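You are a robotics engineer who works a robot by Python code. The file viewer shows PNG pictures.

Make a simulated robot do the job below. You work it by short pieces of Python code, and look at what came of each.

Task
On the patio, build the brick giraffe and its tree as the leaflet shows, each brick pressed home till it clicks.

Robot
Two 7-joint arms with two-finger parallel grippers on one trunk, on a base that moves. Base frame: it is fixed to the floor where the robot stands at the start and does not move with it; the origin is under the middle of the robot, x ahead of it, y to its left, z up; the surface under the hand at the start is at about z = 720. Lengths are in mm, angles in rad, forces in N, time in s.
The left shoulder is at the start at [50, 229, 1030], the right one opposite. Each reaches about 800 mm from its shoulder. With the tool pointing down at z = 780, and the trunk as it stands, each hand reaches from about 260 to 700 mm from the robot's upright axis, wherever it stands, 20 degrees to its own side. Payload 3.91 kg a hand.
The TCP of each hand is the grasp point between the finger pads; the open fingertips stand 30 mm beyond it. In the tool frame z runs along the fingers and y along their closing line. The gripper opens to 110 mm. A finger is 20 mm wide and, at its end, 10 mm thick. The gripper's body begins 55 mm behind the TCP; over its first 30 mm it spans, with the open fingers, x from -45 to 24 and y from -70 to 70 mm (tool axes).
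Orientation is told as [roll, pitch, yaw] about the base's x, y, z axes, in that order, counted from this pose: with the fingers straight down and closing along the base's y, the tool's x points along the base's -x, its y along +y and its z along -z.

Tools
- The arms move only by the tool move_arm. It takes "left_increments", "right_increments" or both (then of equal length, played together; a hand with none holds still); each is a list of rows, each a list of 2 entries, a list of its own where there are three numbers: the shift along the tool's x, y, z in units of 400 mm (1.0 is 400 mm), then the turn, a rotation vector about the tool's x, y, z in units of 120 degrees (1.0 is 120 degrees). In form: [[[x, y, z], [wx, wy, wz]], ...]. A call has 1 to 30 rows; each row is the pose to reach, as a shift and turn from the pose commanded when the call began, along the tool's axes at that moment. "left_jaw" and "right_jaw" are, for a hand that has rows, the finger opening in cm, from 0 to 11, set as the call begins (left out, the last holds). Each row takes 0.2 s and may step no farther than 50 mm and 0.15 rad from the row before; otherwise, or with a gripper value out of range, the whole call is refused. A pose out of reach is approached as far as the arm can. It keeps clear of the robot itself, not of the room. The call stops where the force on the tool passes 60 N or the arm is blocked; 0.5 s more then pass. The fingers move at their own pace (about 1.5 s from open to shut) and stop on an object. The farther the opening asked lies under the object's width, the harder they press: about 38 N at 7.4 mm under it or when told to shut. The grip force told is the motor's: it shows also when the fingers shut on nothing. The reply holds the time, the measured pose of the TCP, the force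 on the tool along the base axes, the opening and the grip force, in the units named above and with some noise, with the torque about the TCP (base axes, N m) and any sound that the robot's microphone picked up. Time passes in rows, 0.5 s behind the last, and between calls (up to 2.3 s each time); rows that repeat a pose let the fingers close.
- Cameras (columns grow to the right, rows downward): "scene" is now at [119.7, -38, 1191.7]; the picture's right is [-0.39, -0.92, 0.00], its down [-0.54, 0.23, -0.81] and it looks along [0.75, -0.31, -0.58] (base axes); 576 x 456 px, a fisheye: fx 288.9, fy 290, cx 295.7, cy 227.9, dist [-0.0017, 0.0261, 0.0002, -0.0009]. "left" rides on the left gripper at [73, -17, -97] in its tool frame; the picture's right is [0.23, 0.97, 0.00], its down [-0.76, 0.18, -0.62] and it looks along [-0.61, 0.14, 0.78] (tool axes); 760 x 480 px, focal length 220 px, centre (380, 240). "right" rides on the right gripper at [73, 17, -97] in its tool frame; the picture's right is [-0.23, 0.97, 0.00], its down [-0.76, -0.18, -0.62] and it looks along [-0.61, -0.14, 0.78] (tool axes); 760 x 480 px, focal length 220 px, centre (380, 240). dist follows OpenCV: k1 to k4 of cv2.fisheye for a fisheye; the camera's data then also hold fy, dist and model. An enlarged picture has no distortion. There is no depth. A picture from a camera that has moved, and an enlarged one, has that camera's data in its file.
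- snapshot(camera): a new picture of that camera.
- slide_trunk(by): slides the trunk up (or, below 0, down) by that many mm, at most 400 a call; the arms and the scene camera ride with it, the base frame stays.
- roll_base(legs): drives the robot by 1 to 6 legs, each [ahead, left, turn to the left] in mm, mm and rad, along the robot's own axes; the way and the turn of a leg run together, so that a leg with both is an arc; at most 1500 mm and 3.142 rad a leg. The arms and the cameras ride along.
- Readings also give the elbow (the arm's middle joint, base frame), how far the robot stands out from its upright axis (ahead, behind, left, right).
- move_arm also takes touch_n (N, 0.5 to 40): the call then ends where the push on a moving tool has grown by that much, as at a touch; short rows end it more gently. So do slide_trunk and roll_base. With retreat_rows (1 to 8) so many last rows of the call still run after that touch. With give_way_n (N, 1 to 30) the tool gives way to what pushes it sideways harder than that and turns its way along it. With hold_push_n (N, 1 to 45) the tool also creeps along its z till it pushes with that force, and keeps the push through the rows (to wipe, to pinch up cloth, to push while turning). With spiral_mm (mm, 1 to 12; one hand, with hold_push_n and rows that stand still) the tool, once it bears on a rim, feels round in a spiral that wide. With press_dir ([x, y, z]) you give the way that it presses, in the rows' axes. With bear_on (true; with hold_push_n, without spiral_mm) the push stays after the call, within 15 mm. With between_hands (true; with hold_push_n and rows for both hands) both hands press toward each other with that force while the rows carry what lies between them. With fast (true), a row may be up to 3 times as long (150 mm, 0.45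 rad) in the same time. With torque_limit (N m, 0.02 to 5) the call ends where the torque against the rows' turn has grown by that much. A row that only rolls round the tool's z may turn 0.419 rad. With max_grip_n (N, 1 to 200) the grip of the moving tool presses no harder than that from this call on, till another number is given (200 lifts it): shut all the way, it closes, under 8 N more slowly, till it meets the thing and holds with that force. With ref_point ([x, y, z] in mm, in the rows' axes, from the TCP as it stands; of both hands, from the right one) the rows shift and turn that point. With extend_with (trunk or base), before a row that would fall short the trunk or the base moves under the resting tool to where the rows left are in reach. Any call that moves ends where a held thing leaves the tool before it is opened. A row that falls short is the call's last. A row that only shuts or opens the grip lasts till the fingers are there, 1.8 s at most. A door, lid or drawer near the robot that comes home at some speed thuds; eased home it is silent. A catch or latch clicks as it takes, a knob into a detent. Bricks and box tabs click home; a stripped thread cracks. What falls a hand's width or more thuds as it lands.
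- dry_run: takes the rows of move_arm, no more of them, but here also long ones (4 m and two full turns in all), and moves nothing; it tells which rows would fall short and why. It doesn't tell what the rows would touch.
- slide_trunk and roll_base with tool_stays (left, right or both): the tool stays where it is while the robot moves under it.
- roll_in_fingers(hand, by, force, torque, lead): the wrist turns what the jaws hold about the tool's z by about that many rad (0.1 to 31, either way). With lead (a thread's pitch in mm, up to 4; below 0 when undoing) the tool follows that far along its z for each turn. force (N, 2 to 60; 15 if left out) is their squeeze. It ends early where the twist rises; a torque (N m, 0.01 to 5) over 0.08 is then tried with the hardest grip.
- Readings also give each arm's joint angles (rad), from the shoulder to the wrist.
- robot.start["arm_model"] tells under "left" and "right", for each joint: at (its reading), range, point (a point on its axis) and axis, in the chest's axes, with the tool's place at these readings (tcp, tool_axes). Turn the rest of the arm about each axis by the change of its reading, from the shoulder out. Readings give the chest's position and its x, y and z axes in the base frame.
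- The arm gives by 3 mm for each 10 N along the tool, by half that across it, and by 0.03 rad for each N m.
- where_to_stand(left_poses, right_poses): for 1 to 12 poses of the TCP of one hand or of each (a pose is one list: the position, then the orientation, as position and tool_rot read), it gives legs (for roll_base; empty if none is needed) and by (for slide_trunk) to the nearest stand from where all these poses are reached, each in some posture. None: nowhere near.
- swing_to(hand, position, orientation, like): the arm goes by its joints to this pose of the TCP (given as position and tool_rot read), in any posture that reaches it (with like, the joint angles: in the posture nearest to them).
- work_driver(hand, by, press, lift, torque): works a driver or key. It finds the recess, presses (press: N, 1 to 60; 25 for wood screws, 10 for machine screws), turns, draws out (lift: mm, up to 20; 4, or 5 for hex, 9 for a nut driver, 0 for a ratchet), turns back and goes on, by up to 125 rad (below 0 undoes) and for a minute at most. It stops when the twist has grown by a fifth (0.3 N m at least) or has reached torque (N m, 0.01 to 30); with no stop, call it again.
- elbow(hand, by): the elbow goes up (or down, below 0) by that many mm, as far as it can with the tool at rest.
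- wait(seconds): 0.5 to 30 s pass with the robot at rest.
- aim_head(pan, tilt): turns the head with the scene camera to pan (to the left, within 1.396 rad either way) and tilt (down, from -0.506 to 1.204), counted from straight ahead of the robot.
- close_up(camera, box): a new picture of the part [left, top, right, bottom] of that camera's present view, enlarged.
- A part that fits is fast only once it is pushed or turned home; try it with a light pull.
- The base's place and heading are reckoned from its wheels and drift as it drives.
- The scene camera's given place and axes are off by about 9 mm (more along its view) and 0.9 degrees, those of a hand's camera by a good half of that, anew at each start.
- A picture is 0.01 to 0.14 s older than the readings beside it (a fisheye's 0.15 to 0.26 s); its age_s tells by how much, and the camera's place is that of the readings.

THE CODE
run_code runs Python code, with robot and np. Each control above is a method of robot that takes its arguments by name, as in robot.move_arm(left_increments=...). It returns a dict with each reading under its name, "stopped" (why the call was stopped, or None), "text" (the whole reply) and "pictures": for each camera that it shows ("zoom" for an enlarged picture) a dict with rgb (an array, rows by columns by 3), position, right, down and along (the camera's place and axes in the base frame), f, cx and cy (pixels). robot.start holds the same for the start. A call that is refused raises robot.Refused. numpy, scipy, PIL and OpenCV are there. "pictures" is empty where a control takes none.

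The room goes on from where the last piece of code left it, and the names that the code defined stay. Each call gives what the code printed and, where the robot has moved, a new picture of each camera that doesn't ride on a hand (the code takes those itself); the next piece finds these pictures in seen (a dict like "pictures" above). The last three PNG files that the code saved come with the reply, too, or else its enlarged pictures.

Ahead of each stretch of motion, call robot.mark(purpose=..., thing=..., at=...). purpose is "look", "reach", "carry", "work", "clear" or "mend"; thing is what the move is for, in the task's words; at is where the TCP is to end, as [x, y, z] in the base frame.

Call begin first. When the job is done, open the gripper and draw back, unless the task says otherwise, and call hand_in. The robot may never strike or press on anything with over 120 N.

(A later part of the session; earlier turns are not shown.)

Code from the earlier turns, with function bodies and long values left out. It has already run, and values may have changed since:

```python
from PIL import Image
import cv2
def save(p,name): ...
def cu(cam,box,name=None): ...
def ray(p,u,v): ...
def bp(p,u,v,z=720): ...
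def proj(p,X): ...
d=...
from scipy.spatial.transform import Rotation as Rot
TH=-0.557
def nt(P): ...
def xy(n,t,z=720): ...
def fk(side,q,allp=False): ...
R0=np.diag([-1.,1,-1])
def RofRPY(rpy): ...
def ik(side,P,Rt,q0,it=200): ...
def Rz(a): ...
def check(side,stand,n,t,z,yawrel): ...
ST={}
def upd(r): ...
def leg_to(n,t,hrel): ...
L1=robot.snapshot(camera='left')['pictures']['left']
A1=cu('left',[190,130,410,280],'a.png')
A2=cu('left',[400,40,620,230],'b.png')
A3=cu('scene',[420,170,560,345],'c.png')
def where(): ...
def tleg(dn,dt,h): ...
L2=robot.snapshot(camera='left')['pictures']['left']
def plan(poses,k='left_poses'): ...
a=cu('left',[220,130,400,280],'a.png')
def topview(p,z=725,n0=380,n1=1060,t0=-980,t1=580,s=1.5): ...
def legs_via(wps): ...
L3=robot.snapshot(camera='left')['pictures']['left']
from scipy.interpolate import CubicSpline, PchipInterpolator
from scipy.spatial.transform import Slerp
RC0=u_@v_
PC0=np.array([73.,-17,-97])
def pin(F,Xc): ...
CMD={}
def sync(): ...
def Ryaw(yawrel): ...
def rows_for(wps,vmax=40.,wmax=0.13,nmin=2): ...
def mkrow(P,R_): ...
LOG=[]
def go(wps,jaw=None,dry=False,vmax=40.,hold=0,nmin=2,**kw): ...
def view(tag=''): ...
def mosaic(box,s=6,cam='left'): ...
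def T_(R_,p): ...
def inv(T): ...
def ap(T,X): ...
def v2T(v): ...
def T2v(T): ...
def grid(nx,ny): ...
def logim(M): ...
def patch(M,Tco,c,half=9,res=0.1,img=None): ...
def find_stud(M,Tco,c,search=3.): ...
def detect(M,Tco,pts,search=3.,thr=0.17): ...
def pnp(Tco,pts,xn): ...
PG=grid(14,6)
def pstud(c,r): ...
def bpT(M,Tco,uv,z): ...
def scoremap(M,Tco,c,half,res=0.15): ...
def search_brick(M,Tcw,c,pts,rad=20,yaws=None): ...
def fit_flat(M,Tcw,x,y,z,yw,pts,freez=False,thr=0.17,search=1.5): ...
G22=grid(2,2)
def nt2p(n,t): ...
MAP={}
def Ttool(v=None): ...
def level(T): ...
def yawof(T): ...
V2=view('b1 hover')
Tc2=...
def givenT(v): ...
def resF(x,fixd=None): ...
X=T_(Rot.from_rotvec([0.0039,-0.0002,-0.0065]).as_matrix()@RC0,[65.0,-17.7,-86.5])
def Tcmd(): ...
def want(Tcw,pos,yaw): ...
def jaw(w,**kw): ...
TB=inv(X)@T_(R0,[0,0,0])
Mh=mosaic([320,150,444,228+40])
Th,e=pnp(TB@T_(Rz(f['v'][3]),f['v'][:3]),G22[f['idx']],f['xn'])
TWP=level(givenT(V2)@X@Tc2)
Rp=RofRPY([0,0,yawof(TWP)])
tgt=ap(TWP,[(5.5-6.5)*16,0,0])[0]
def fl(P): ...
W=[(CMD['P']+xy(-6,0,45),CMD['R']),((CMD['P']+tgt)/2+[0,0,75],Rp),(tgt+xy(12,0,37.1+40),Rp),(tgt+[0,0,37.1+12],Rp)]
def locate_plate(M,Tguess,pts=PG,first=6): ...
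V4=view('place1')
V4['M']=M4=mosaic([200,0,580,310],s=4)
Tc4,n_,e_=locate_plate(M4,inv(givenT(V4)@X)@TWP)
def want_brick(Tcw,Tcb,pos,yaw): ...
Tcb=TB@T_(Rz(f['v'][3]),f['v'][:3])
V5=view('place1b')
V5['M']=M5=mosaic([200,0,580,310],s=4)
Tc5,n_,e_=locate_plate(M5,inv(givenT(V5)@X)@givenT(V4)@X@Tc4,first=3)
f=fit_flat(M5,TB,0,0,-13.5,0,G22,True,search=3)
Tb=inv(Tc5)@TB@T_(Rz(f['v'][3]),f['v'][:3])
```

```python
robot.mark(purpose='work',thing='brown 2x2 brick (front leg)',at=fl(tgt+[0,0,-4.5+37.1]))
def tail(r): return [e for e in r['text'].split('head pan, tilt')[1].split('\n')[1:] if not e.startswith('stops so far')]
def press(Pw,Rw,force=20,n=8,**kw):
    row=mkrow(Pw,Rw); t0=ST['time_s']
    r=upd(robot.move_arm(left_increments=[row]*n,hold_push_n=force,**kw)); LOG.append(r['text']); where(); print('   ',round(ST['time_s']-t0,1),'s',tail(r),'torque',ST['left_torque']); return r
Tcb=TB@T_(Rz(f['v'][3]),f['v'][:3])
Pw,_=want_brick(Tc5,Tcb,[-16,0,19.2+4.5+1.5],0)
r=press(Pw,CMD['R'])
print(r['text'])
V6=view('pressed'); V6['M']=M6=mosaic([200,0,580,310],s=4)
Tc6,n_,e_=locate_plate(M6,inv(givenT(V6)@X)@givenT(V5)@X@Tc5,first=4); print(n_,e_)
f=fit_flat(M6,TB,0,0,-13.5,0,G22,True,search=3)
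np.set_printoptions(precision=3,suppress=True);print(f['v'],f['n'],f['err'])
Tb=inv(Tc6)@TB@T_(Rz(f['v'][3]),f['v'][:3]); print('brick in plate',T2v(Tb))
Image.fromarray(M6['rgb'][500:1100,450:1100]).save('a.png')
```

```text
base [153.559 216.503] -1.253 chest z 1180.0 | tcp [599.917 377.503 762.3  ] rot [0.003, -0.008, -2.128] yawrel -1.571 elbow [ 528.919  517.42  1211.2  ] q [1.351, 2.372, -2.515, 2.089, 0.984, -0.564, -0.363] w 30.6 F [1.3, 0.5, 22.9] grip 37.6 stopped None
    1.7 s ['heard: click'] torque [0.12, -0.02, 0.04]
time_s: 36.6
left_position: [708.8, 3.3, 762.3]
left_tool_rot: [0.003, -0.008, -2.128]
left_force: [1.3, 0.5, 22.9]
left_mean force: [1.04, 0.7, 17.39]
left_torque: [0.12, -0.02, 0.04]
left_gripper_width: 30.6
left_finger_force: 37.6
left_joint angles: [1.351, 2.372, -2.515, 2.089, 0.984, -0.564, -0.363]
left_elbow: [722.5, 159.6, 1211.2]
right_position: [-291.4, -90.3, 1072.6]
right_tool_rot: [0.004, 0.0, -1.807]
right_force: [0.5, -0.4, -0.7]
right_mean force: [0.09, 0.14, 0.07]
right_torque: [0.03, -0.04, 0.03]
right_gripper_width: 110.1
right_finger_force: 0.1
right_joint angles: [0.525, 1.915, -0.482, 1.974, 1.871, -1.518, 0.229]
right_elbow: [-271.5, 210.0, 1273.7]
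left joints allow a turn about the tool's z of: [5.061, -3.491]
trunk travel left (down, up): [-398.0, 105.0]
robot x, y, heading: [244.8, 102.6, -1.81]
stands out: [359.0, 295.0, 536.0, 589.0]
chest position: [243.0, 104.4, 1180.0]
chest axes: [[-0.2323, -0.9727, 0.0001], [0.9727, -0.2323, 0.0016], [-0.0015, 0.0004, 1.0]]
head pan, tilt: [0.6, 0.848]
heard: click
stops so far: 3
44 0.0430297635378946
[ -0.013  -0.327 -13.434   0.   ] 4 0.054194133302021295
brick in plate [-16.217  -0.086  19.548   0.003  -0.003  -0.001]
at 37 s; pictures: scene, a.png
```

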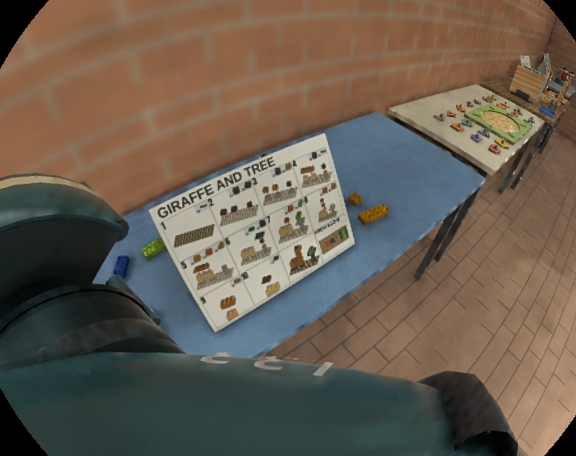

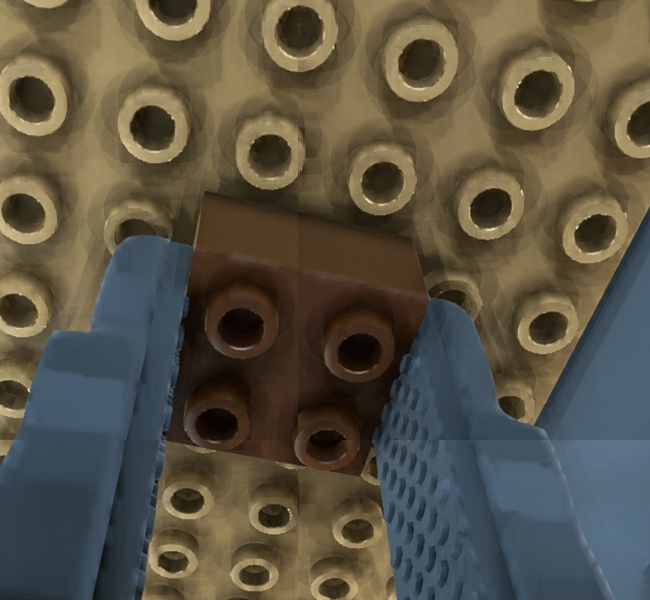

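```python
r=upd(robot.wait(seconds=0.5)); where(); print(ST.get('left_mean force'))
```

```text
base [153.559 216.503] -1.253 chest z 1180.0 | tcp [599.917 377.503 762.3  ] rot [0.003, -0.008, -2.128] yawrel -1.571 elbow [ 528.919  517.42  1211.2  ] q [1.351, 2.372, -2.515, 2.089, 0.984, -0.564, -0.363] w 30.6 F [1.9, 0.9, 21.2] grip 38.1 stopped None
[1.29, 0.78, 21.92]
at 37 s; pictures: scene
```

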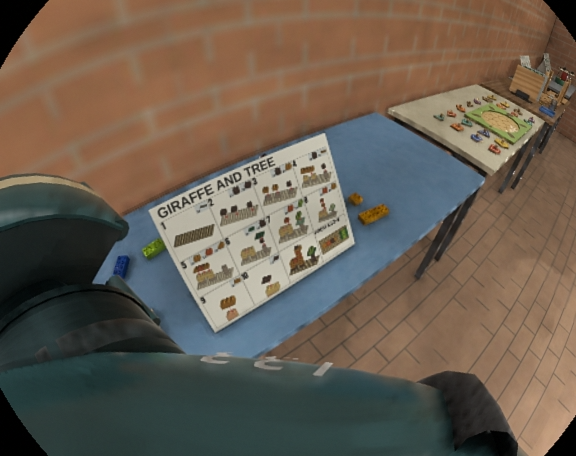

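```python
def corners_scene(p):
    return p
Sc=seen['scene']
z5=cu('scene',[170,215,290,320])
z6=cu('scene',[215,170,335,270])
save(z5,'a.png'); save(z6,'b.png')
Image.fromarray(np.asarray(d['rgb'])[230:440,20:290].astype(np.uint8)).resize((1080,840),Image.BICUBIC).save('c.png')
```

```text
Traceback (most recent call last):
  File "code34", line 7, in <module>
    Image.fromarray(np.asarray(d['rgb'])[230:440,20:290].astype(np.uint8)).resize((1080,840),Image.BICUBIC).save('c.png')
                               ~^^^^^^^
IndexError: only integers, slices (`:`), ellipsis (`...`), numpy.newaxis (`None`) and integer or boolean arrays are valid indices
at 37 s; pictures: a.png, b.png
```

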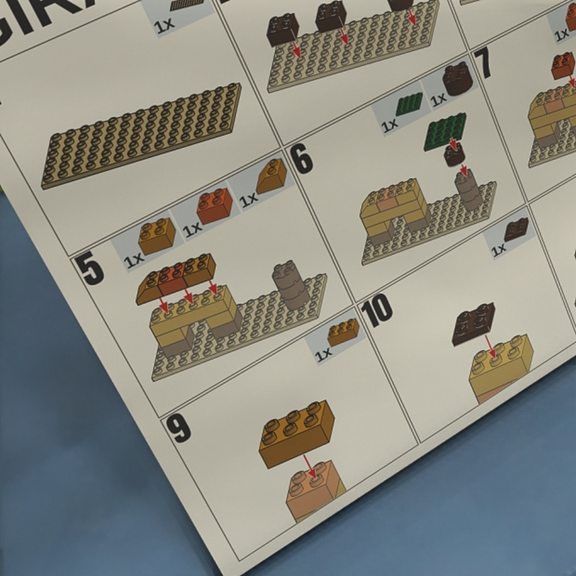

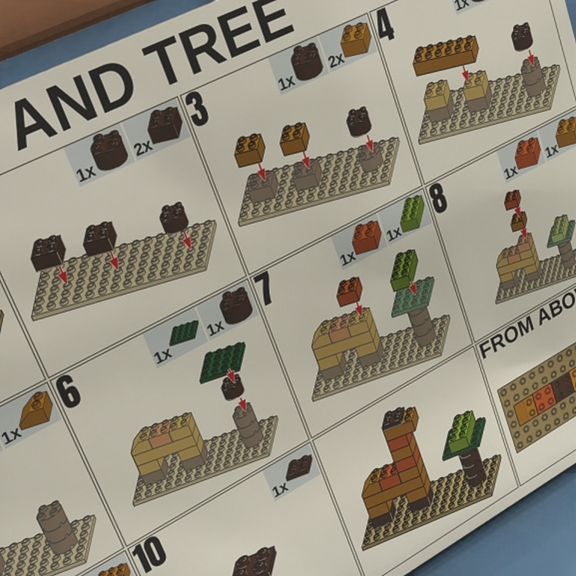

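```python
import os
print(sorted(os.listdir('.'))[:12], len(os.listdir('.')))
im=np.asarray(z6['rgb']).astype(np.uint8)
big=cv2.resize(im[90:240,220:420],None,fx=5,fy=5,interpolation=cv2.INTER_CUBIC); Image.fromarray(big).save('a.png')
im5=np.asarray(z5['rgb']).astype(np.uint8)
big=cv2.resize(im5[240:390,130:340],None,fx=5,fy=5,interpolation=cv2.INTER_CUBIC); Image.fromarray(big).save('b.png')
```

```text
['.link', '.mark', '.new', '.shown', 'L.png', 'R.png', 'a.png', 'b.png', 'bricks.png', 'c.png', 'd.png', 'e.png'] 20
at 37 s; pictures: a.png, b.png
```

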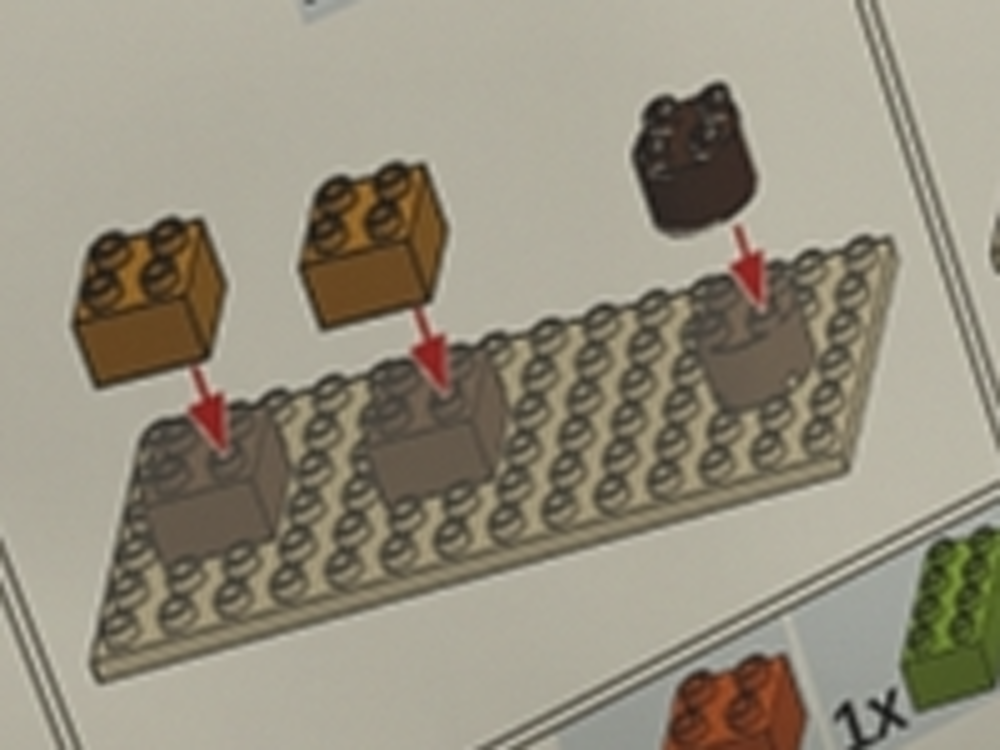

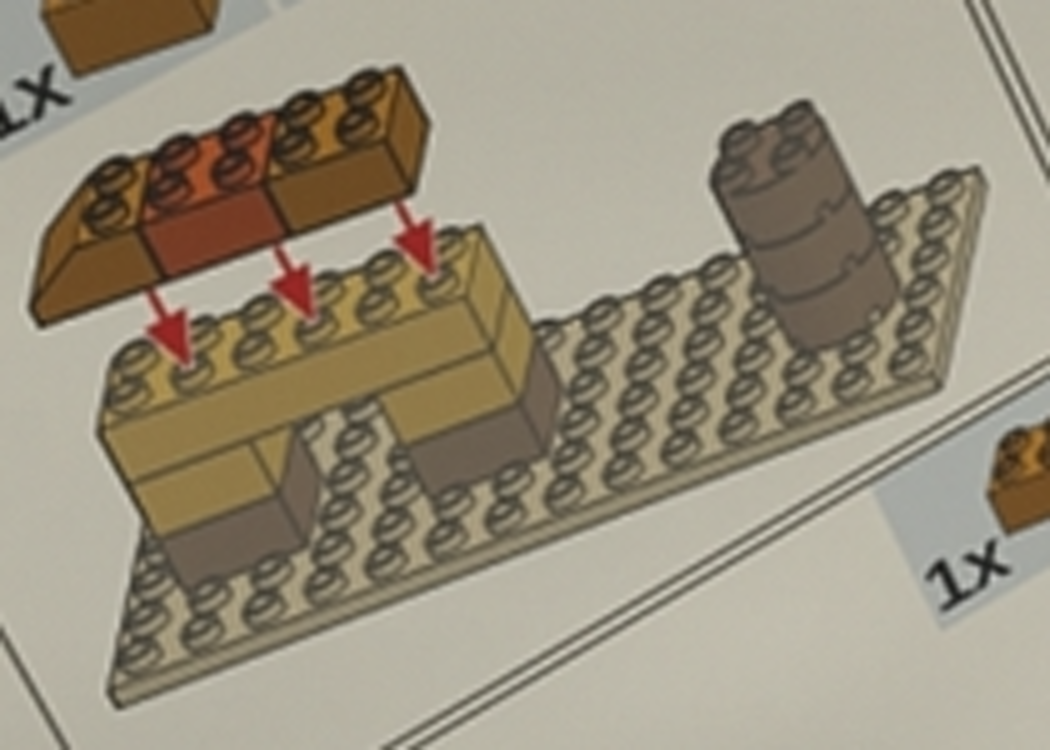

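```python
def unload(keep=1.5):
    F=np.array(ST['left_force']); sync()
    d=max(0,F[2]-keep)*0.3
    CMD['P']=CMD['P']-np.array([0,0,F[2]*0.3])
    r=upd(robot.move_arm(left_increments=[mkrow(CMD['P']+[0,0,d],CMD['R'])])); CMD['P']=CMD['P']+[0,0,d]; print('   unloaded F',ST['left_force'],tail(r))
def release(w=56,thing='brick'):
    robot.mark(purpose='clear',thing=thing,at=fl(np.array(ST['left_position'])+[0,0,35]))
    unload(); jaw(w); sync()
release(56,'brown 2x2 brick (front leg)')
V7=view('released'); V7['M']=M7=mosaic([200,0,580,310],s=4)
Tc7,n_,e_=locate_plate(M7,Tc6,first=4); print(n_,e_)
f=fit_flat(M7,Tc7,-16,0,19.2,0,G22,True,search=2); np.set_printoptions(precision=3,suppress=True); print(f['v'])
TWP=level(givenT(V7)@X@Tc7); print(nt(TWP[:3,3]),yawof(TWP)-TH)
v=MAP['r1']; G=ap(TWP,[v[0],v[1],-10.9+7.5+30])[0]; Rg=RofRPY([0,0,yawof(TWP)+v[3]])
robot.mark(purpose='reach',thing='round brown brick',at=fl(G))
up=np.array([0,0,1.])
W=[(CMD['P']+35*up,CMD['R']),((CMD['P']+G)/2+62*up,RofRPY([0,0,yawof(TWP)+v[3]/2])),(G+35*up,Rg),(G,Rg)]
go(W,dry=True)
Image.fromarray(M7['rgb'][500:1100,450:1100]).save('a.png')
```

```text
unloaded F [-0.8, 0.4, 0.8] []
base [153.559 216.503] -1.253 chest z 1173.5 | tcp [600.553 377.427 762.7  ] rot [0.002, -0.01, -2.128] yawrel -1.571 elbow [ 535.533  510.583 1214.8  ] q [1.306, 2.356, -2.492, 2.103, 0.99, -0.541, -0.342] w 56.5 F [0.1, 0.0, 0.9] grip 0.1 stopped None
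    []
52 0.040361214569074655
[-16.188  -0.084  19.508  -0.002]
[600.634 360.647 730.434] -1.5677631318870202
11 rows: every row is in reach
at 39 s; pictures: scene, a.png
```

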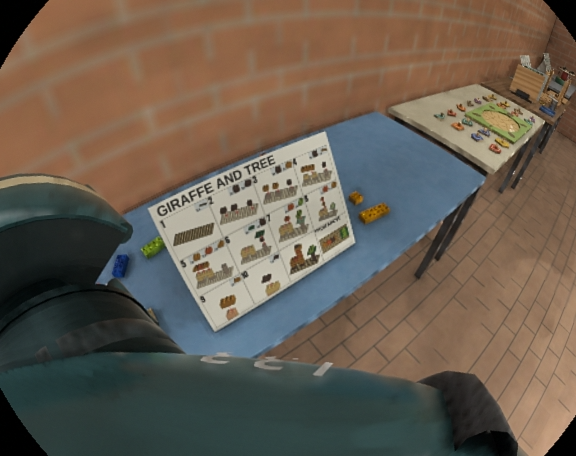

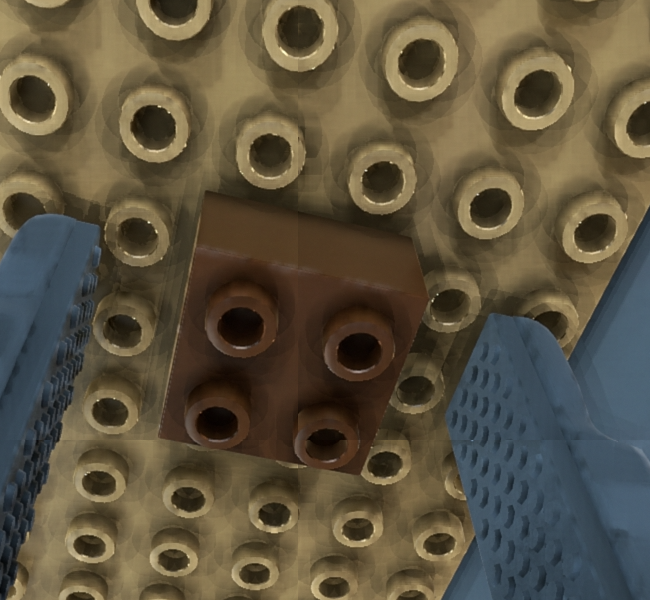

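```python
def rows_for(wps,vmax=42.,wmax=0.13,nmin=2):
    Ps=[CMD['P']]+[np.array(w[0],float) for w in wps]; Rs=[CMD['R']]+[w[1] for w in wps]
    vs=[w[2] if len(w)>2 else vmax for w in wps]
    RR=Rot.from_matrix(np.array(Rs))
    d=[max(np.linalg.norm(Ps[i+1]-Ps[i])/vs[i],(RR[i].inv()*RR[i+1]).magnitude()/wmax,1e-3) for i in range(len(wps))]
    s=np.r_[0,np.cumsum(d)]
    fp=PchipInterpolator(s,np.array(Ps)) if len(wps)>1 else (lambda u: Ps[0]+np.outer(np.atleast_1d(u)/s[-1],Ps[1]-Ps[0]))
    fr=Slerp(s,RR)
    N=max(nmin,int(np.ceil(s[-1]+1)))
    while True:
        k=np.arange(N)+0.5; w=np.minimum(1,np.minimum(k+0.5,N-k+0.2)/1.8)
        u=np.cumsum(w)/w.sum()*s[-1]; u[-1]=s[-1]; u=np.minimum(u,s[-1])
        P=fp(u); R_=fr(u)
        st=np.linalg.norm(np.diff(np.vstack([Ps[0],P]),axis=0),axis=1).max()
        Ra=Rot.concatenate([RR[0],R_]); sr=(Ra[:-1].inv()*Ra[1:]).magnitude().max()
        if st<49 and sr<0.147: break
        N+=1
    return [mkrow(P[i],R_[i].as_matrix()) for i in range(N)],P,R_.as_matrix()
def at_brick(pts=G22,z=-13.8,search=4,box=(290,120,480,270),show=True):
    """brick between the fingers, in the hand's z-up frame"""
    Mh=mosaic(box,s=4 if box[2]-box[0]>130 else 6)
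    x,y,yw,sc=search_brick(Mh,TB,[0,0,z],pts,search,np.arange(-0.2,0.2,0.02))
    f=fit_flat(Mh,TB,x,y,z,yw,pts,True,search=2.5)
    np.set_printoptions(precision=3,suppress=True); print('   in hand',f['v'],f['n'],round(f['err'],3),round(f['sc'],2))
    if show: save(Mh,'a.png')
    return f
W=[(CMD['P']+35*up,CMD['R'],24),((CMD['P']+G)/2+62*up,RofRPY([0,0,yawof(TWP)+v[3]/2])),(G+35*up,Rg),(G,Rg,20)]
print(np.array([nt(p) for p in rows_for(W)[1]]))
r=go(W)
f=at_brick()
```

```text
[[600.553 377.427 776.336]
 [600.553 377.427 795.775]
 [612.533 380.6   806.457]
 [648.693 390.177 815.114]
 [693.231 401.972 820.612]
 [731.559 412.123 821.54 ]
 [774.524 423.502 816.386]
 [815.717 434.411 806.825]
 [839.452 440.697 795.265]
 [840.833 441.063 781.911]
 [840.833 441.063 764.789]
 [840.833 441.063 757.034]]
base [153.6 216.5] -1.253 chest z 1180.3 | tcp [839.5 441.2 757.1] rot [0.005, 0.003, -1.554] yawrel -0.997 elbow [ 614.6  446.8 1145.4] q [1.695, 2.021, -2.557, 1.056, 2.042, -0.801, -0.878] w 56.5 F [-0.1, 0.3, 0.5] grip 0.1 stopped None
   err [-1.1  0.8  0.1] []
   in hand [  1.012   0.475 -13.248  -0.002] 4 0.037 0.4
at 41 s; pictures: scene, a.png
```

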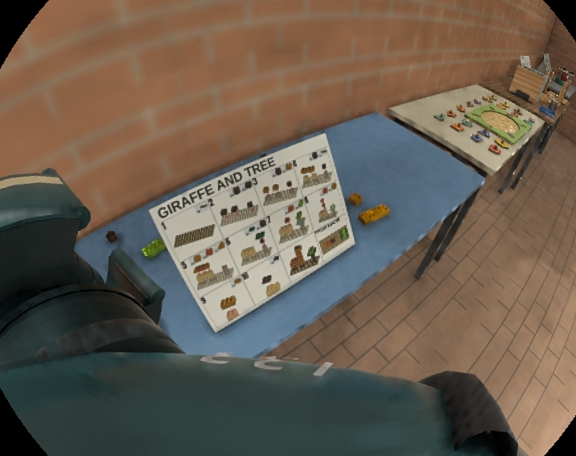

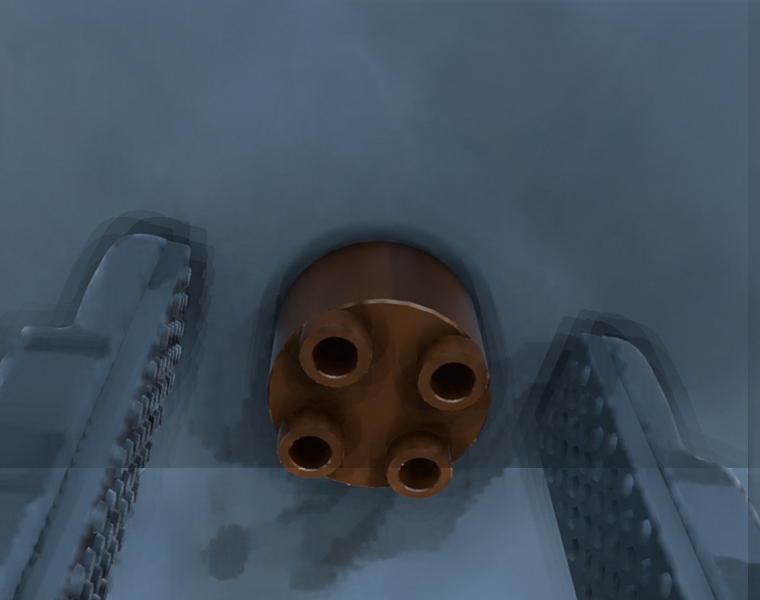

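```python
PLACED={'b1':(-16,0,19.2,G22,0)}
def grab(pts=G22,z=-13.5,**kw):
    jaw(0); return at_brick(pts,z,**kw)
def Tof(f): return TB@T_(Rz(f['v'][3]),f['v'][:3])
def tool_for(f,pos,yaw=0.):
    """tool pose in the base frame that puts the held brick's stud tops at pos (plate frame)"""
    T=TWP@T_(Rz(yaw),pos)@inv(X@Tof(f)); return T[:3,3],T[:3,:3]
def measure(f,pts=G22,first=5,box=(200,0,580,310),yaw0=None):
    global TWP,TC,MM
    Vv=view('m'); MM=mosaic(box,s=4)
    TC,n_,e_=locate_plate(MM,inv(givenT(Vv)@X)@TWP,first=first)
    TWP=level(givenT(Vv)@X@TC)
    g=None
    if f is not None:
        g=fit_flat(MM,TB,*f['v'],pts,True,search=2.5)
        Tb=inv(TC)@Tof(g); g['Tb']=Tb
    np.set_printoptions(precision=3,suppress=True)
    print('   plate',nt(TWP[:3,3]),round(yawof(TWP)-TH,4),n_,round(e_,3))
    if g: print('   in hand',g['v'],g['n'],round(g['err'],3),'| on plate',T2v(Tb))
    Image.fromarray(MM['rgb']).resize((MM['rgb'].shape[1]*5//8,MM['rgb'].shape[0]*5//8)).save('a.png')
    return g
f=grab()
pos=np.array([80,0,19.2])
Pf,Rf=tool_for(f,pos)
robot.mark(purpose='carry',thing='round brown brick (trunk)',at=fl(Pf))
mid=Rot.from_matrix(np.array([CMD['R'],Rf])).mean().as_matrix()
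W=[(CMD['P']+38*up,CMD['R'],24),((CMD['P']+Pf)/2+62*up,mid),(Pf+42*up,Rf),(Pf+12*up,Rf,20)]
go(W,dry=True); r=go(W)
g=measure(f)
```

```text
base [153.559 216.503] -1.253 chest z 1180.3 | tcp [839.557 441.218 757.2  ] rot [0.005, 0.003, -1.554] yawrel -0.997 elbow [ 614.634  446.75  1145.4  ] q [1.693, 2.021, -2.557, 1.056, 2.044, -0.801, -0.876] w 30.3 F [-0.8, 0.8, 0.0] grip 37.9 stopped None
    []
   in hand [  1.     -0.202 -13.527  -0.007] 4 0.09 0.42
13 rows: every row is in reach
base [153.6 216.5] -1.253 chest z 1176.3 | tcp [601.5 283.3 774.3] rot [0.002, 0.006, -2.114] yawrel -1.557 elbow [ 617.1  447.  1214.7] q [1.159, 2.039, -2.313, 2.231, 0.829, -0.635, 0.195] w 30.3 F [0.0, 0.0, -0.3] grip 37.8 stopped None
   err [ 1.2  1.2 -0.9] []
   plate [601.341 361.508 730.27 ] -1.5682 29 0.041
   in hand [  0.997  -0.24  -13.626  -0.005] 4 0.056 | on plate [78.712 -0.158 30.435 -0.     0.006  0.008]
at 45 s; pictures: scene, a.png
```

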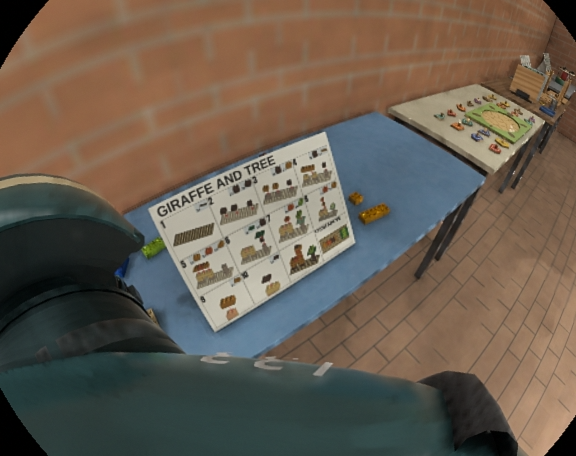

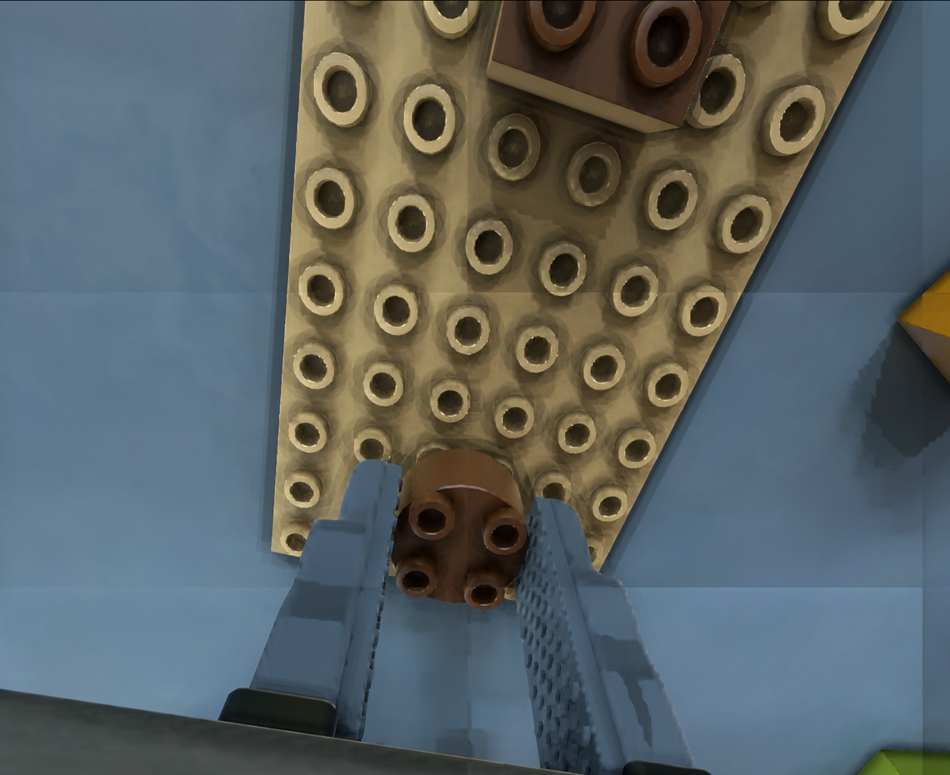

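```python
BIAS=np.array([-0.15,-0.08,0.3])   # what a seated brick reads as
def corr(g,pos,yaw=0.,z=None,tilt_tol=0.012):
    Tb=g['Tb']; Rw=TWP[:3,:3]
    d=np.array(pos,float)+BIAS-Tb[:3,3]
    d[2]=0 if z is None else z+BIAS[2]-Tb[2,3]
    rv=Rot.from_matrix(Rz(yaw)@Tb[:3,:3].T).as_rotvec()
    if np.hypot(*rv[:2])<tilt_tol: rv[:2]=0
    dR=Rot.from_rotvec(Rw@rv).as_matrix()
    piv=CMD['R']@(X@Tof(g))[:3,3]-np.array([0,0,g.get('h',19.2)+4.5])*0
    return CMD['P']+Rw@d+piv-dR@piv, dR@CMD['R'], d, rv
def seat(g,pos,pts=G22,yaw=0.,force=20,n=7,tol=0.6,thing='',first=3,box=(200,0,580,310)):
    for it in range(3):
        P,R_,d,rv=corr(g,pos,yaw)
        gap=g['Tb'][2,3]-BIAS[2]-pos[2]-4.5
        ext=np.linalg.norm(pts,axis=1).max()
        e=np.hypot(*d[:2])+abs(rv[2])*ext*0.5
        print('   off',d[:2],'yaw',round(rv[2],4),'gap',round(gap,1))
        if e<tol or it==2: break
        P,R_,d,rv=corr(g,pos,yaw,z=pos[2]+4.5+min(gap,2.5))
        go([(P,R_)],nmin=1); g=measure(g,pts,first=first,box=box)
    if e>1.3: print('NOT ALIGNED'); return g,False
    robot.mark(purpose='work',thing=thing,at=fl(CMD['P']-(gap+4.5)*up))
    r=press(P,R_,force,n); CMD['R']=R_
    g=measure(g,pts,first=first,box=box)
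    ok=('click' in r['text']) and abs(g['Tb'][2,3]-BIAS[2]-pos[2])<0.7
    print('   SEATED' if ok else '   NOT SEATED',g['Tb'][:3,3]-BIAS-pos)
    return g,ok
g,ok=seat(g,pos,thing='round brown brick (trunk)')
```

```text
off [1.138 0.078] yaw -0.0075 gap 6.4
base [153.6 216.5] -1.253 chest z 1178.7 | tcp [600.2 281.4 770.9] rot [0.001, 0.006, -2.123] yawrel -1.566 elbow [ 624.2  437.1 1213.9] q [1.119, 1.991, -2.304, 2.213, 0.796, -0.604, 0.251] w 30.3 F [0.0, 0.8, -0.4] grip 38.1 stopped None
   err [-0.4  1.3 -0.3] []
   plate [600.787 360.762 729.699] -1.5707 29 0.039
   in hand [  0.985  -0.243 -13.609  -0.004] 4 0.051 | on plate [80.66   0.482 26.684 -0.002  0.01  -0.002]
   off [-0.81  -0.562] yaw 0.0016 gap 2.7
base [153.6 216.5] -1.253 chest z 1178.6 | tcp [600.3 280.6 771.1] rot [0.001, 0.006, -2.123] yawrel -1.566 elbow [ 631.1  433.7 1217. ] q [1.052, 1.969, -2.26, 2.215, 0.775, -0.579, 0.297] w 30.3 F [-0.1, -0.5, -0.2] grip 38.3 stopped None
   err [-0.6 -0.5  0.1] []
   plate [600.818 360.8   729.798] -1.5707 29 0.037
   in hand [  0.971  -0.253 -13.582  -0.004] 4 0.045 | on plate [81.175  0.107 26.229 -0.001  0.008 -0.   ]
   off [-1.325 -0.187] yaw 0.0003 gap 2.2
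NOT ALIGNED
at 47 s; pictures: scene, a.png
```

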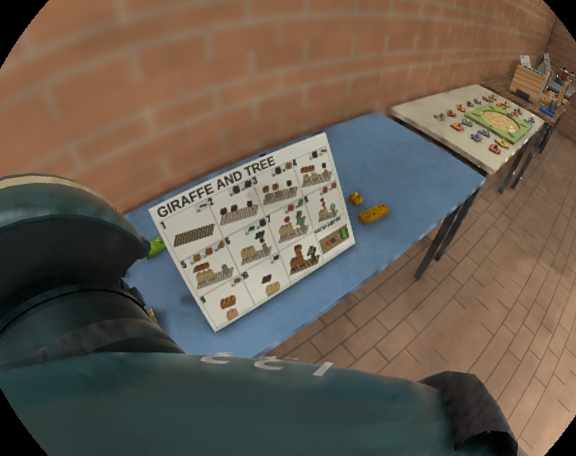

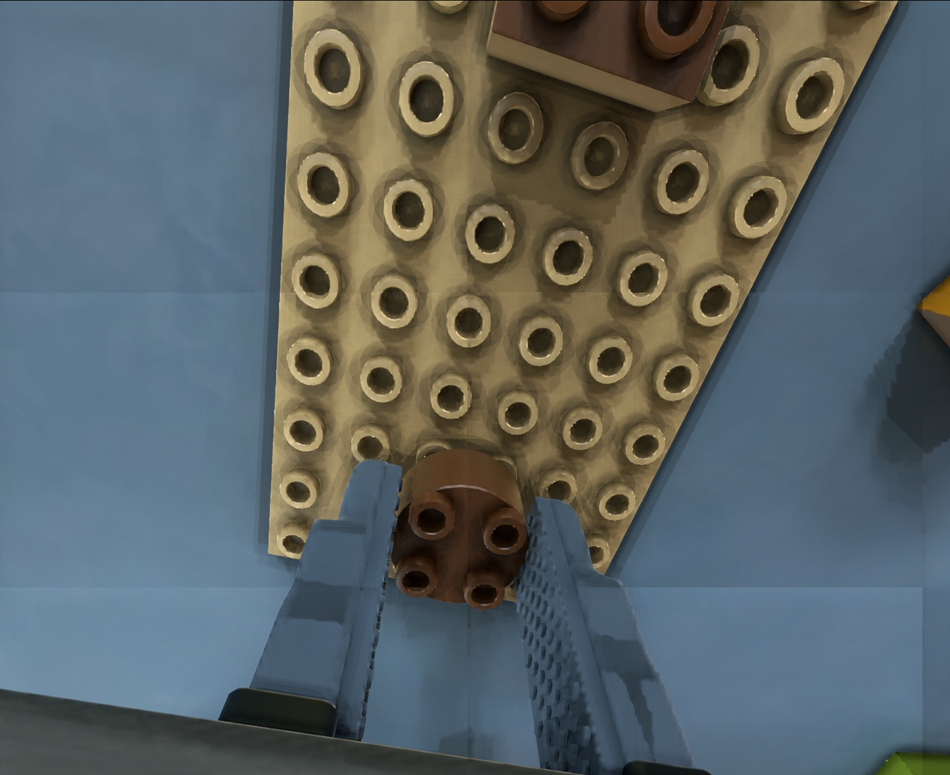

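```python
def do_press(g,pos,pts=G22,yaw=0.,force=20,n=7,thing='',first=3,box=(200,0,580,310),gain=0.8,**kw):
    P,R_,d,rv=corr(g,pos,yaw); gap=g['Tb'][2,3]-BIAS[2]-pos[2]-4.5
    P=CMD['P']+(P-CMD['P'])*gain
    robot.mark(purpose='work',thing=thing,at=fl(CMD['P']-(gap+4.5)*up))
    r=press(P,R_,force,n,**kw); CMD['R']=R_
    g=measure(g,pts,first=first,box=box)
    ok=('click' in r['text']) and abs(g['Tb'][2,3]-BIAS[2]-pos[2])<0.7
    print('   SEATED' if ok else '   NOT SEATED',g['Tb'][:3,3]-BIAS-pos)
    return g,ok
g,ok=do_press(g,pos,thing='round brown brick (trunk)')
```

```text
base [153.559 216.503] -1.253 chest z 1179.1 | tcp [601.025 281.709 763.   ] rot [0.005, 0.006, -2.121] yawrel -1.564 elbow [ 634.98   422.783 1213.3  ] q [1.068, 1.944, -2.293, 2.192, 0.742, -0.565, 0.332] w 30.3 F [3.8, 0.4, 19.7] grip 37.8 stopped None
    1.5 s ['heard: click'] torque [0.04, -0.01, -0.04]
   plate [600.998 361.355 730.065] -1.5682 28 0.037
   in hand [  0.798  -0.283 -13.317  -0.005] 4 0.055 | on plate [80.003 -0.05  19.286  0.003  0.009 -0.001]
   SEATED [ 0.153  0.03  -0.214]
at 48 s; pictures: scene, a.png
```

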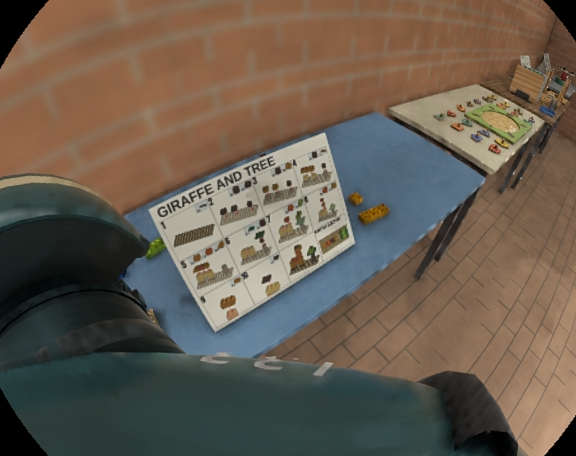

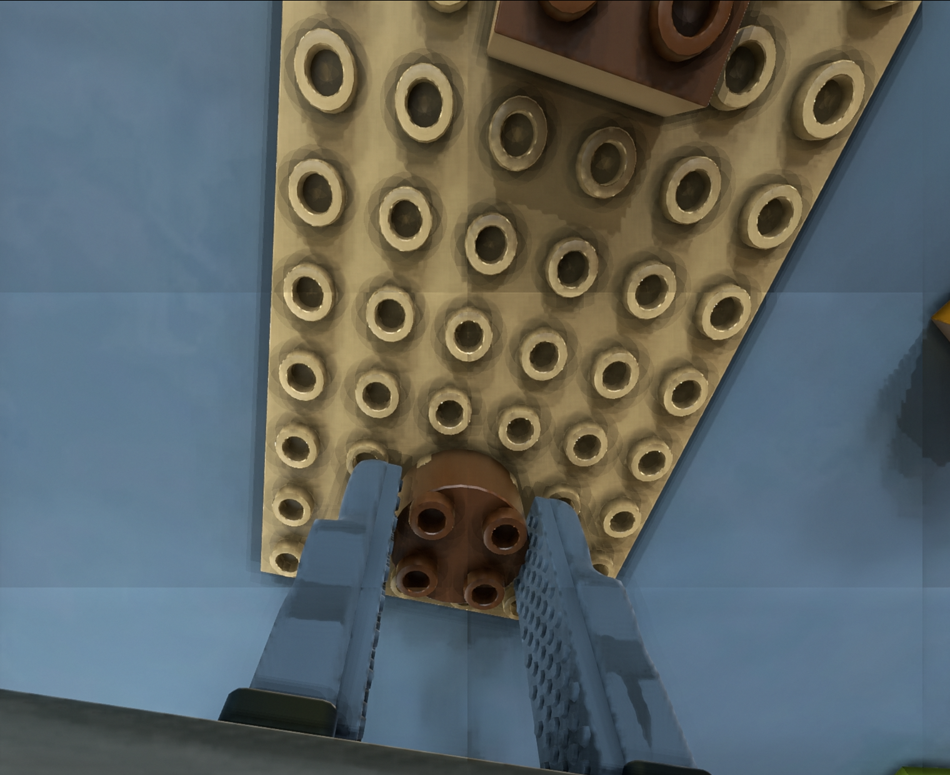

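```python
PLACED['r1']=(80,0,19.2,G22,0)
def camT(p):
    R_=np.array([p['right'],p['down'],p['along']]).T; u_,_,v_=np.linalg.svd(R_); return T_(u_@v_,p['position'])
TWN=T_(Rz(TH),[0,0,0])  # table frame (n,t,z)
def Tcn(p,hand=True):
    T=camT(p)
    if hand: T=T@inv(T_(RC0,PC0))@X
    return inv(T)@TWN
ZT=719.3
Q=np.arange(-np.pi/4,np.pi/4,0.02)
NM={}
def mapit(nm,p,c,pts,h=23.7,hand=True,rad=22,yaws=None):
    sq=np.ptp(pts[:,0])==np.ptp(pts[:,1])
    x,y,yw,sc=search_brick(p,Tcn(p,hand),[c[0],c[1],ZT+h],pts,rad,yaws if yaws is not None else (Q if sq else None))
    print(nm,round(x,1),round(y,1),'yaw',round(yw,2),'score',round(float(sc),2)); NM[nm]=(x,y,yw); return x,y,yw,sc
for nm,p,c,pts,h in [('y_c',A1,(749,-280),G22,23.7),('y_b',A1,(759,-61),G22,23.7),('r4',A1,(980,-275),G22,23.7),('r3',A1,(894,-35),G22,23.7),('o2',A1,(846,82),G22,23.7),('o3',A1,(926,72),G22,23.7),
   ('lime',A2,(820,194),grid(4,2),23.7),('r2',A2,(953,310),G22,23.7),('y_a',A2,(705,373),G22,23.7),('green',a,(865,-205),grid(4,4),10.9),('y23',a,(943,-409),grid(3,2),23.7),('red',a,(787,-129),G22,23.7),('r4',a,(980,-275),G22,23.7)]:
    mapit(nm,p,c,pts,h)
mapit('y_d',A3,(630,-384),G22,hand=False); mapit('y26',A3,(555,-387),grid(6,2),hand=False)
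mapit('r2',V2['M'],(953,310),G22)
for k in ('y_a','o1','slope','bp'): print(k,nt(ap(TWP,MAP[k][:3])[0]))
print('leaflet corners')
for p,uv,z in [(L1,(433,96),980),(L1,(30,214),980),(L2,(570,47),980),(L2,(108,203),980),(A2,(124,166),722),(A1,(92,110),722),(L3,(373,162),722)]:
    pp_=dict(p); T=TWN@inv(Tcn(p)); pp_.update(position=T[:3,3],right=T[:3,0],down=T[:3,1],along=T[:3,2]); print(nt(bp(pp_,*uv,z)))
```

```text
y_c 755.9 -286.9 yaw -0.19 score 0.39
y_b 763.8 -63.6 yaw 0.09 score 0.38
r4 987.5 -281.2 yaw -0.03 score 0.37
r3 896.1 -36.6 yaw 0.51 score 0.37
o2 847.2 78.8 yaw -0.19 score 0.4
o3 925.1 69.8 yaw -0.25 score 0.33
lime 822.1 186.6 yaw -1.39 score 0.37
r2 955.4 301.6 yaw -0.69 score 0.32
y_a 707.2 360.6 yaw -0.35 score 0.41
green 846.1 -215.5 yaw 0.19 score 0.39
y23 955.9 -420.0 yaw 0.45 score 0.31
red 784.4 -132.8 yaw -0.59 score 0.39
r4 985.6 -279.8 yaw -0.03 score 0.35
y_d 630.9 -386.7 yaw 0.03 score 0.4
y26 552.0 -387.6 yaw 1.43 score 0.4
r2 956.0 289.3 yaw -0.69 score 0.4
y_a [709.847 354.997 742.458]
o1 [777.788 376.014 742.762]
slope [734.656 436.17  742.584]
bp [498.751 402.535 730.469]
leaflet corners
[662.299 146.084 980.   ]
[ 669.334 -284.081  980.   ]
[660.344 148.899 980.   ]
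[ 666.958 -280.197  980.   ]
[702.491 146.406 722.   ]
[ 710.973 -275.224  722.   ]
[ 509.373 -281.664  722.   ]
at 48 s; pictures: none, as the robot has not moved
```

```python
LEAF=np.array([[509+s*157,t,720+s*262] for s in np.linspace(0,1,27) for t in np.linspace(-284,150,44)])
def segd(A,B_,P):
    d=B_-A; u=np.clip((P-A)@d/(d@d),0,1); return np.linalg.norm(P-(A+u[:,None]*d),axis=1).min()
def clear():
    C=np.array(ST['chest position']); H=np.array(ST['chest axes']).T
    tcp,Rt,pts,_=fk('left',ST['left_joint angles'],True); Pw=[nt(H@p+C) for p in pts]; tc=nt(H@tcp+C)
    Tt=Ttool(); cam=nt(ap(Tt,[80,-19,-100])[0]); b1_=nt(ap(Tt,[0,-60,-70])[0]); b2_=nt(ap(Tt,[0,60,-70])[0])
    print('   axis to leaflet: upper %.0f fore %.0f hand %.0f body %.0f cam %.0f'%(segd(Pw[1],Pw[3],LEAF),segd(Pw[3],Pw[5],LEAF),segd(Pw[5],tc,LEAF),segd(b1_,b2_,LEAF),segd(cam,cam+1e-3,LEAF)),'shoulder',Pw[1].round())
def drive(n,t,hrel=-1.25,via=()):
    r=upd(robot.roll_base(legs=legs_via(list(via)+[(n,t,hrel)]))); LOG.append(r['text']); sync(); np.set_printoptions(precision=1,suppress=True); where(); print('  ',tail(r)); clear(); return r
def base_nt(): return nt(list(ST['robot x, y, heading'][:2])+[0])[:2]
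release(56,'round brown brick (trunk)')
robot.mark(purpose='reach',thing='second brown 2x2 brick',at=fl(xy(858,-420,757)))
Ry=Ryaw(-1.571)
W=[(CMD['P']+38*up,CMD['R'],24),(xy(745,275,865),Ry),(xy(845,175,895),Ry)]
go(W,dry=True); r=go(W); clear()
```

```text
unloaded F [-0.1, -0.1, -0.2] []
base [153.559 216.503] -1.253 chest z 1178.0 | tcp [601.802 283.488 762.5  ] rot [0.002, 0.005, -2.123] yawrel -1.566 elbow [ 635.047  424.945 1216.7  ] q [1.059, 1.948, -2.288, 2.194, 0.747, -0.562, 0.325] w 56.3 F [-0.4, -0.2, -0.7] grip 0.0 stopped None
    []
11 rows: every row is in reach
base [153.6 216.5] -1.253 chest z 1178.1 | tcp [844. 173. 894.] rot [-0.006, 0.001, -2.123] yawrel -1.566 elbow [ 665.7  372.9 1216.6] q [0.846, 1.801, -1.351, 1.496, 1.785, -1.103, -0.656] w 56.3 F [0.4, 0.6, -1.2] grip 0.0 stopped None
   err [-1.9 -1.1 -1. ] []
   axis to leaflet: upper 301 fore 201 hand 179 body 122 cam 190 shoulder [ 385.  243. 1178.]
at 52 s; pictures: scene
```

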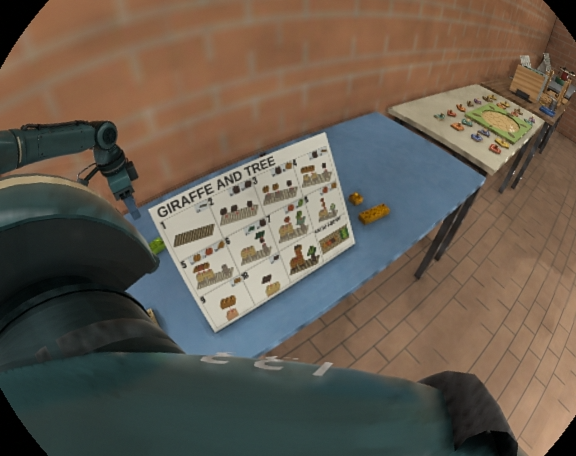

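```python
Vb=view('behind'); Mb=mosaic([230,40,560,320],s=4)
for nm,pts,h in [('lime',grid(4,2),23.7),('o2',G22,23.7),('o3',G22,23.7),('r3',G22,23.7),('y_b',G22,23.7)]:
    old=NM[nm]; mapit(nm,Mb,NM[nm],pts,h)
r=drive(158,-355)
Vv=view('b2 hover'); save(Vv['full'],'L.png'); Mv=mosaic([200,20,560,300],s=4)
mapit('b2',Mv,(858,-420),G22,rad=35); mapit('y23',Mv,NM['y23'],grid(3,2))
```

```text
lime 821.2 178.7 yaw -1.39 score 0.4
o2 844.6 70.9 yaw -0.19 score 0.4
o3 922.2 60.8 yaw -0.27 score 0.36
r3 891.8 -45.0 yaw 0.51 score 0.41
y_b 782.6 -52.2 yaw 0.77 score 0.14
base [ 161.4 -372.7] -1.251 chest z 1178.6 | tcp [ 851.2 -414.9  893.1] rot [-0.004, 0.0, -2.123] yawrel -1.566 elbow [ 672.4 -211.8 1214.4] q [0.846, 1.803, -1.353, 1.499, 1.784, -1.1, -0.654] w 56.3 F [0.2, -0.5, -0.6] grip 0.0 stopped None
   []
   axis to leaflet: upper 231 fore 196 hand 227 body 183 cam 174 shoulder [ 393. -345. 1179.]
b2 860.2 -423.4 yaw -0.63 score 0.4
y23 946.2 -434.0 yaw 0.43 score 0.41
at 55 s; pictures: scene, L.png
```

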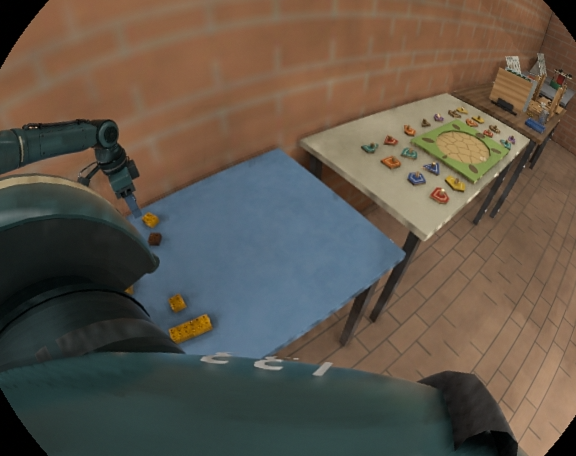

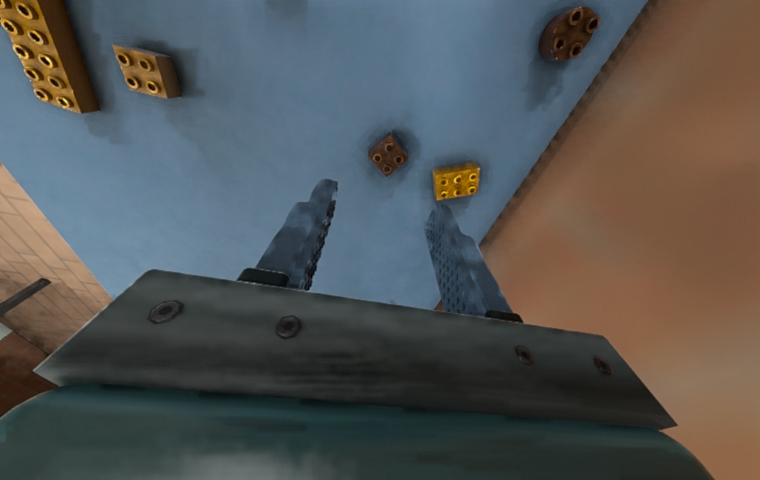

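```python
def calp(p):
    pp_=dict(p); T=TWN@inv(Tcn(p)); pp_.update(position=T[:3,3],right=T[:3,0],down=T[:3,1],along=T[:3,2]); return pp_
print('wall',nt(bp(calp(L1),640,103,0)),nt(bp(calp(L1),740,82,0)),'edge',nt(bp(calp(Vv['full']),648,0,ZT)),nt(bp(calp(Vv['full']),478,247,ZT)))
def refine(nm,Mv,pts,h=23.7,freez=False):
    x,y,yw=NM[nm]; f=fit_flat(Mv,Tcn(Mv),x,y,ZT+h,yw,pts,True); np.set_printoptions(precision=3,suppress=True); print('  ',nm,f['v'],f['n'],round(f['err'],3),'table z',round(f['v'][2]-h,1))
    if not freez: f=fit_flat(Mv,Tcn(Mv),x,y,ZT+h,yw,pts,False)
    NM[nm]=(f['v'][0],f['v'][1],f['v'][3]); return f['v']
v=refine('b2',Mv,G22); refine('y23',Mv,grid(3,2))
G=xy(v[0],v[1],ZT+7.5+30); Rg=Ryaw(v[3]-np.pi/2)
W=[(G+40*up,Rg),(G,Rg,20)]
go(W,dry=True); r=go(W); clear()
f=at_brick()
```

```text
wall [1043.6 1228.7    0. ] [1054.8 1611.4    0. ] edge [1032.  -258.9  719.3] [1031.8 -526.8  719.3]
   b2 [ 860.31  -423.606  742.446   -0.617] 4 0.046 table z 718.7
   y23 [ 946.366 -434.256  742.431    0.436] 6 0.046 table z 718.7
8 rows: every row is in reach
base [ 161.4 -373.3] -1.251 chest z 1178.7 | tcp [ 862.  -424.8  755.1] rot [-0.003, 0.001, -2.743] yawrel -2.186 elbow [ 695.4 -275.9 1145. ] q [0.71, 1.496, -1.51, 1.18, 1.874, -0.822, -1.375] w 56.3 F [0.8, -0.2, 0.5] grip 0.2 stopped None
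   err [ 0.7 -2.1 -1.7] []
   axis to leaflet: upper 167 fore 137 hand 245 body 233 cam 268 shoulder [ 395. -346. 1179.]
   in hand [  1.428  -1.76  -12.267  -0.   ] 4 0.103 0.4
at 57 s; pictures: scene, a.png
```

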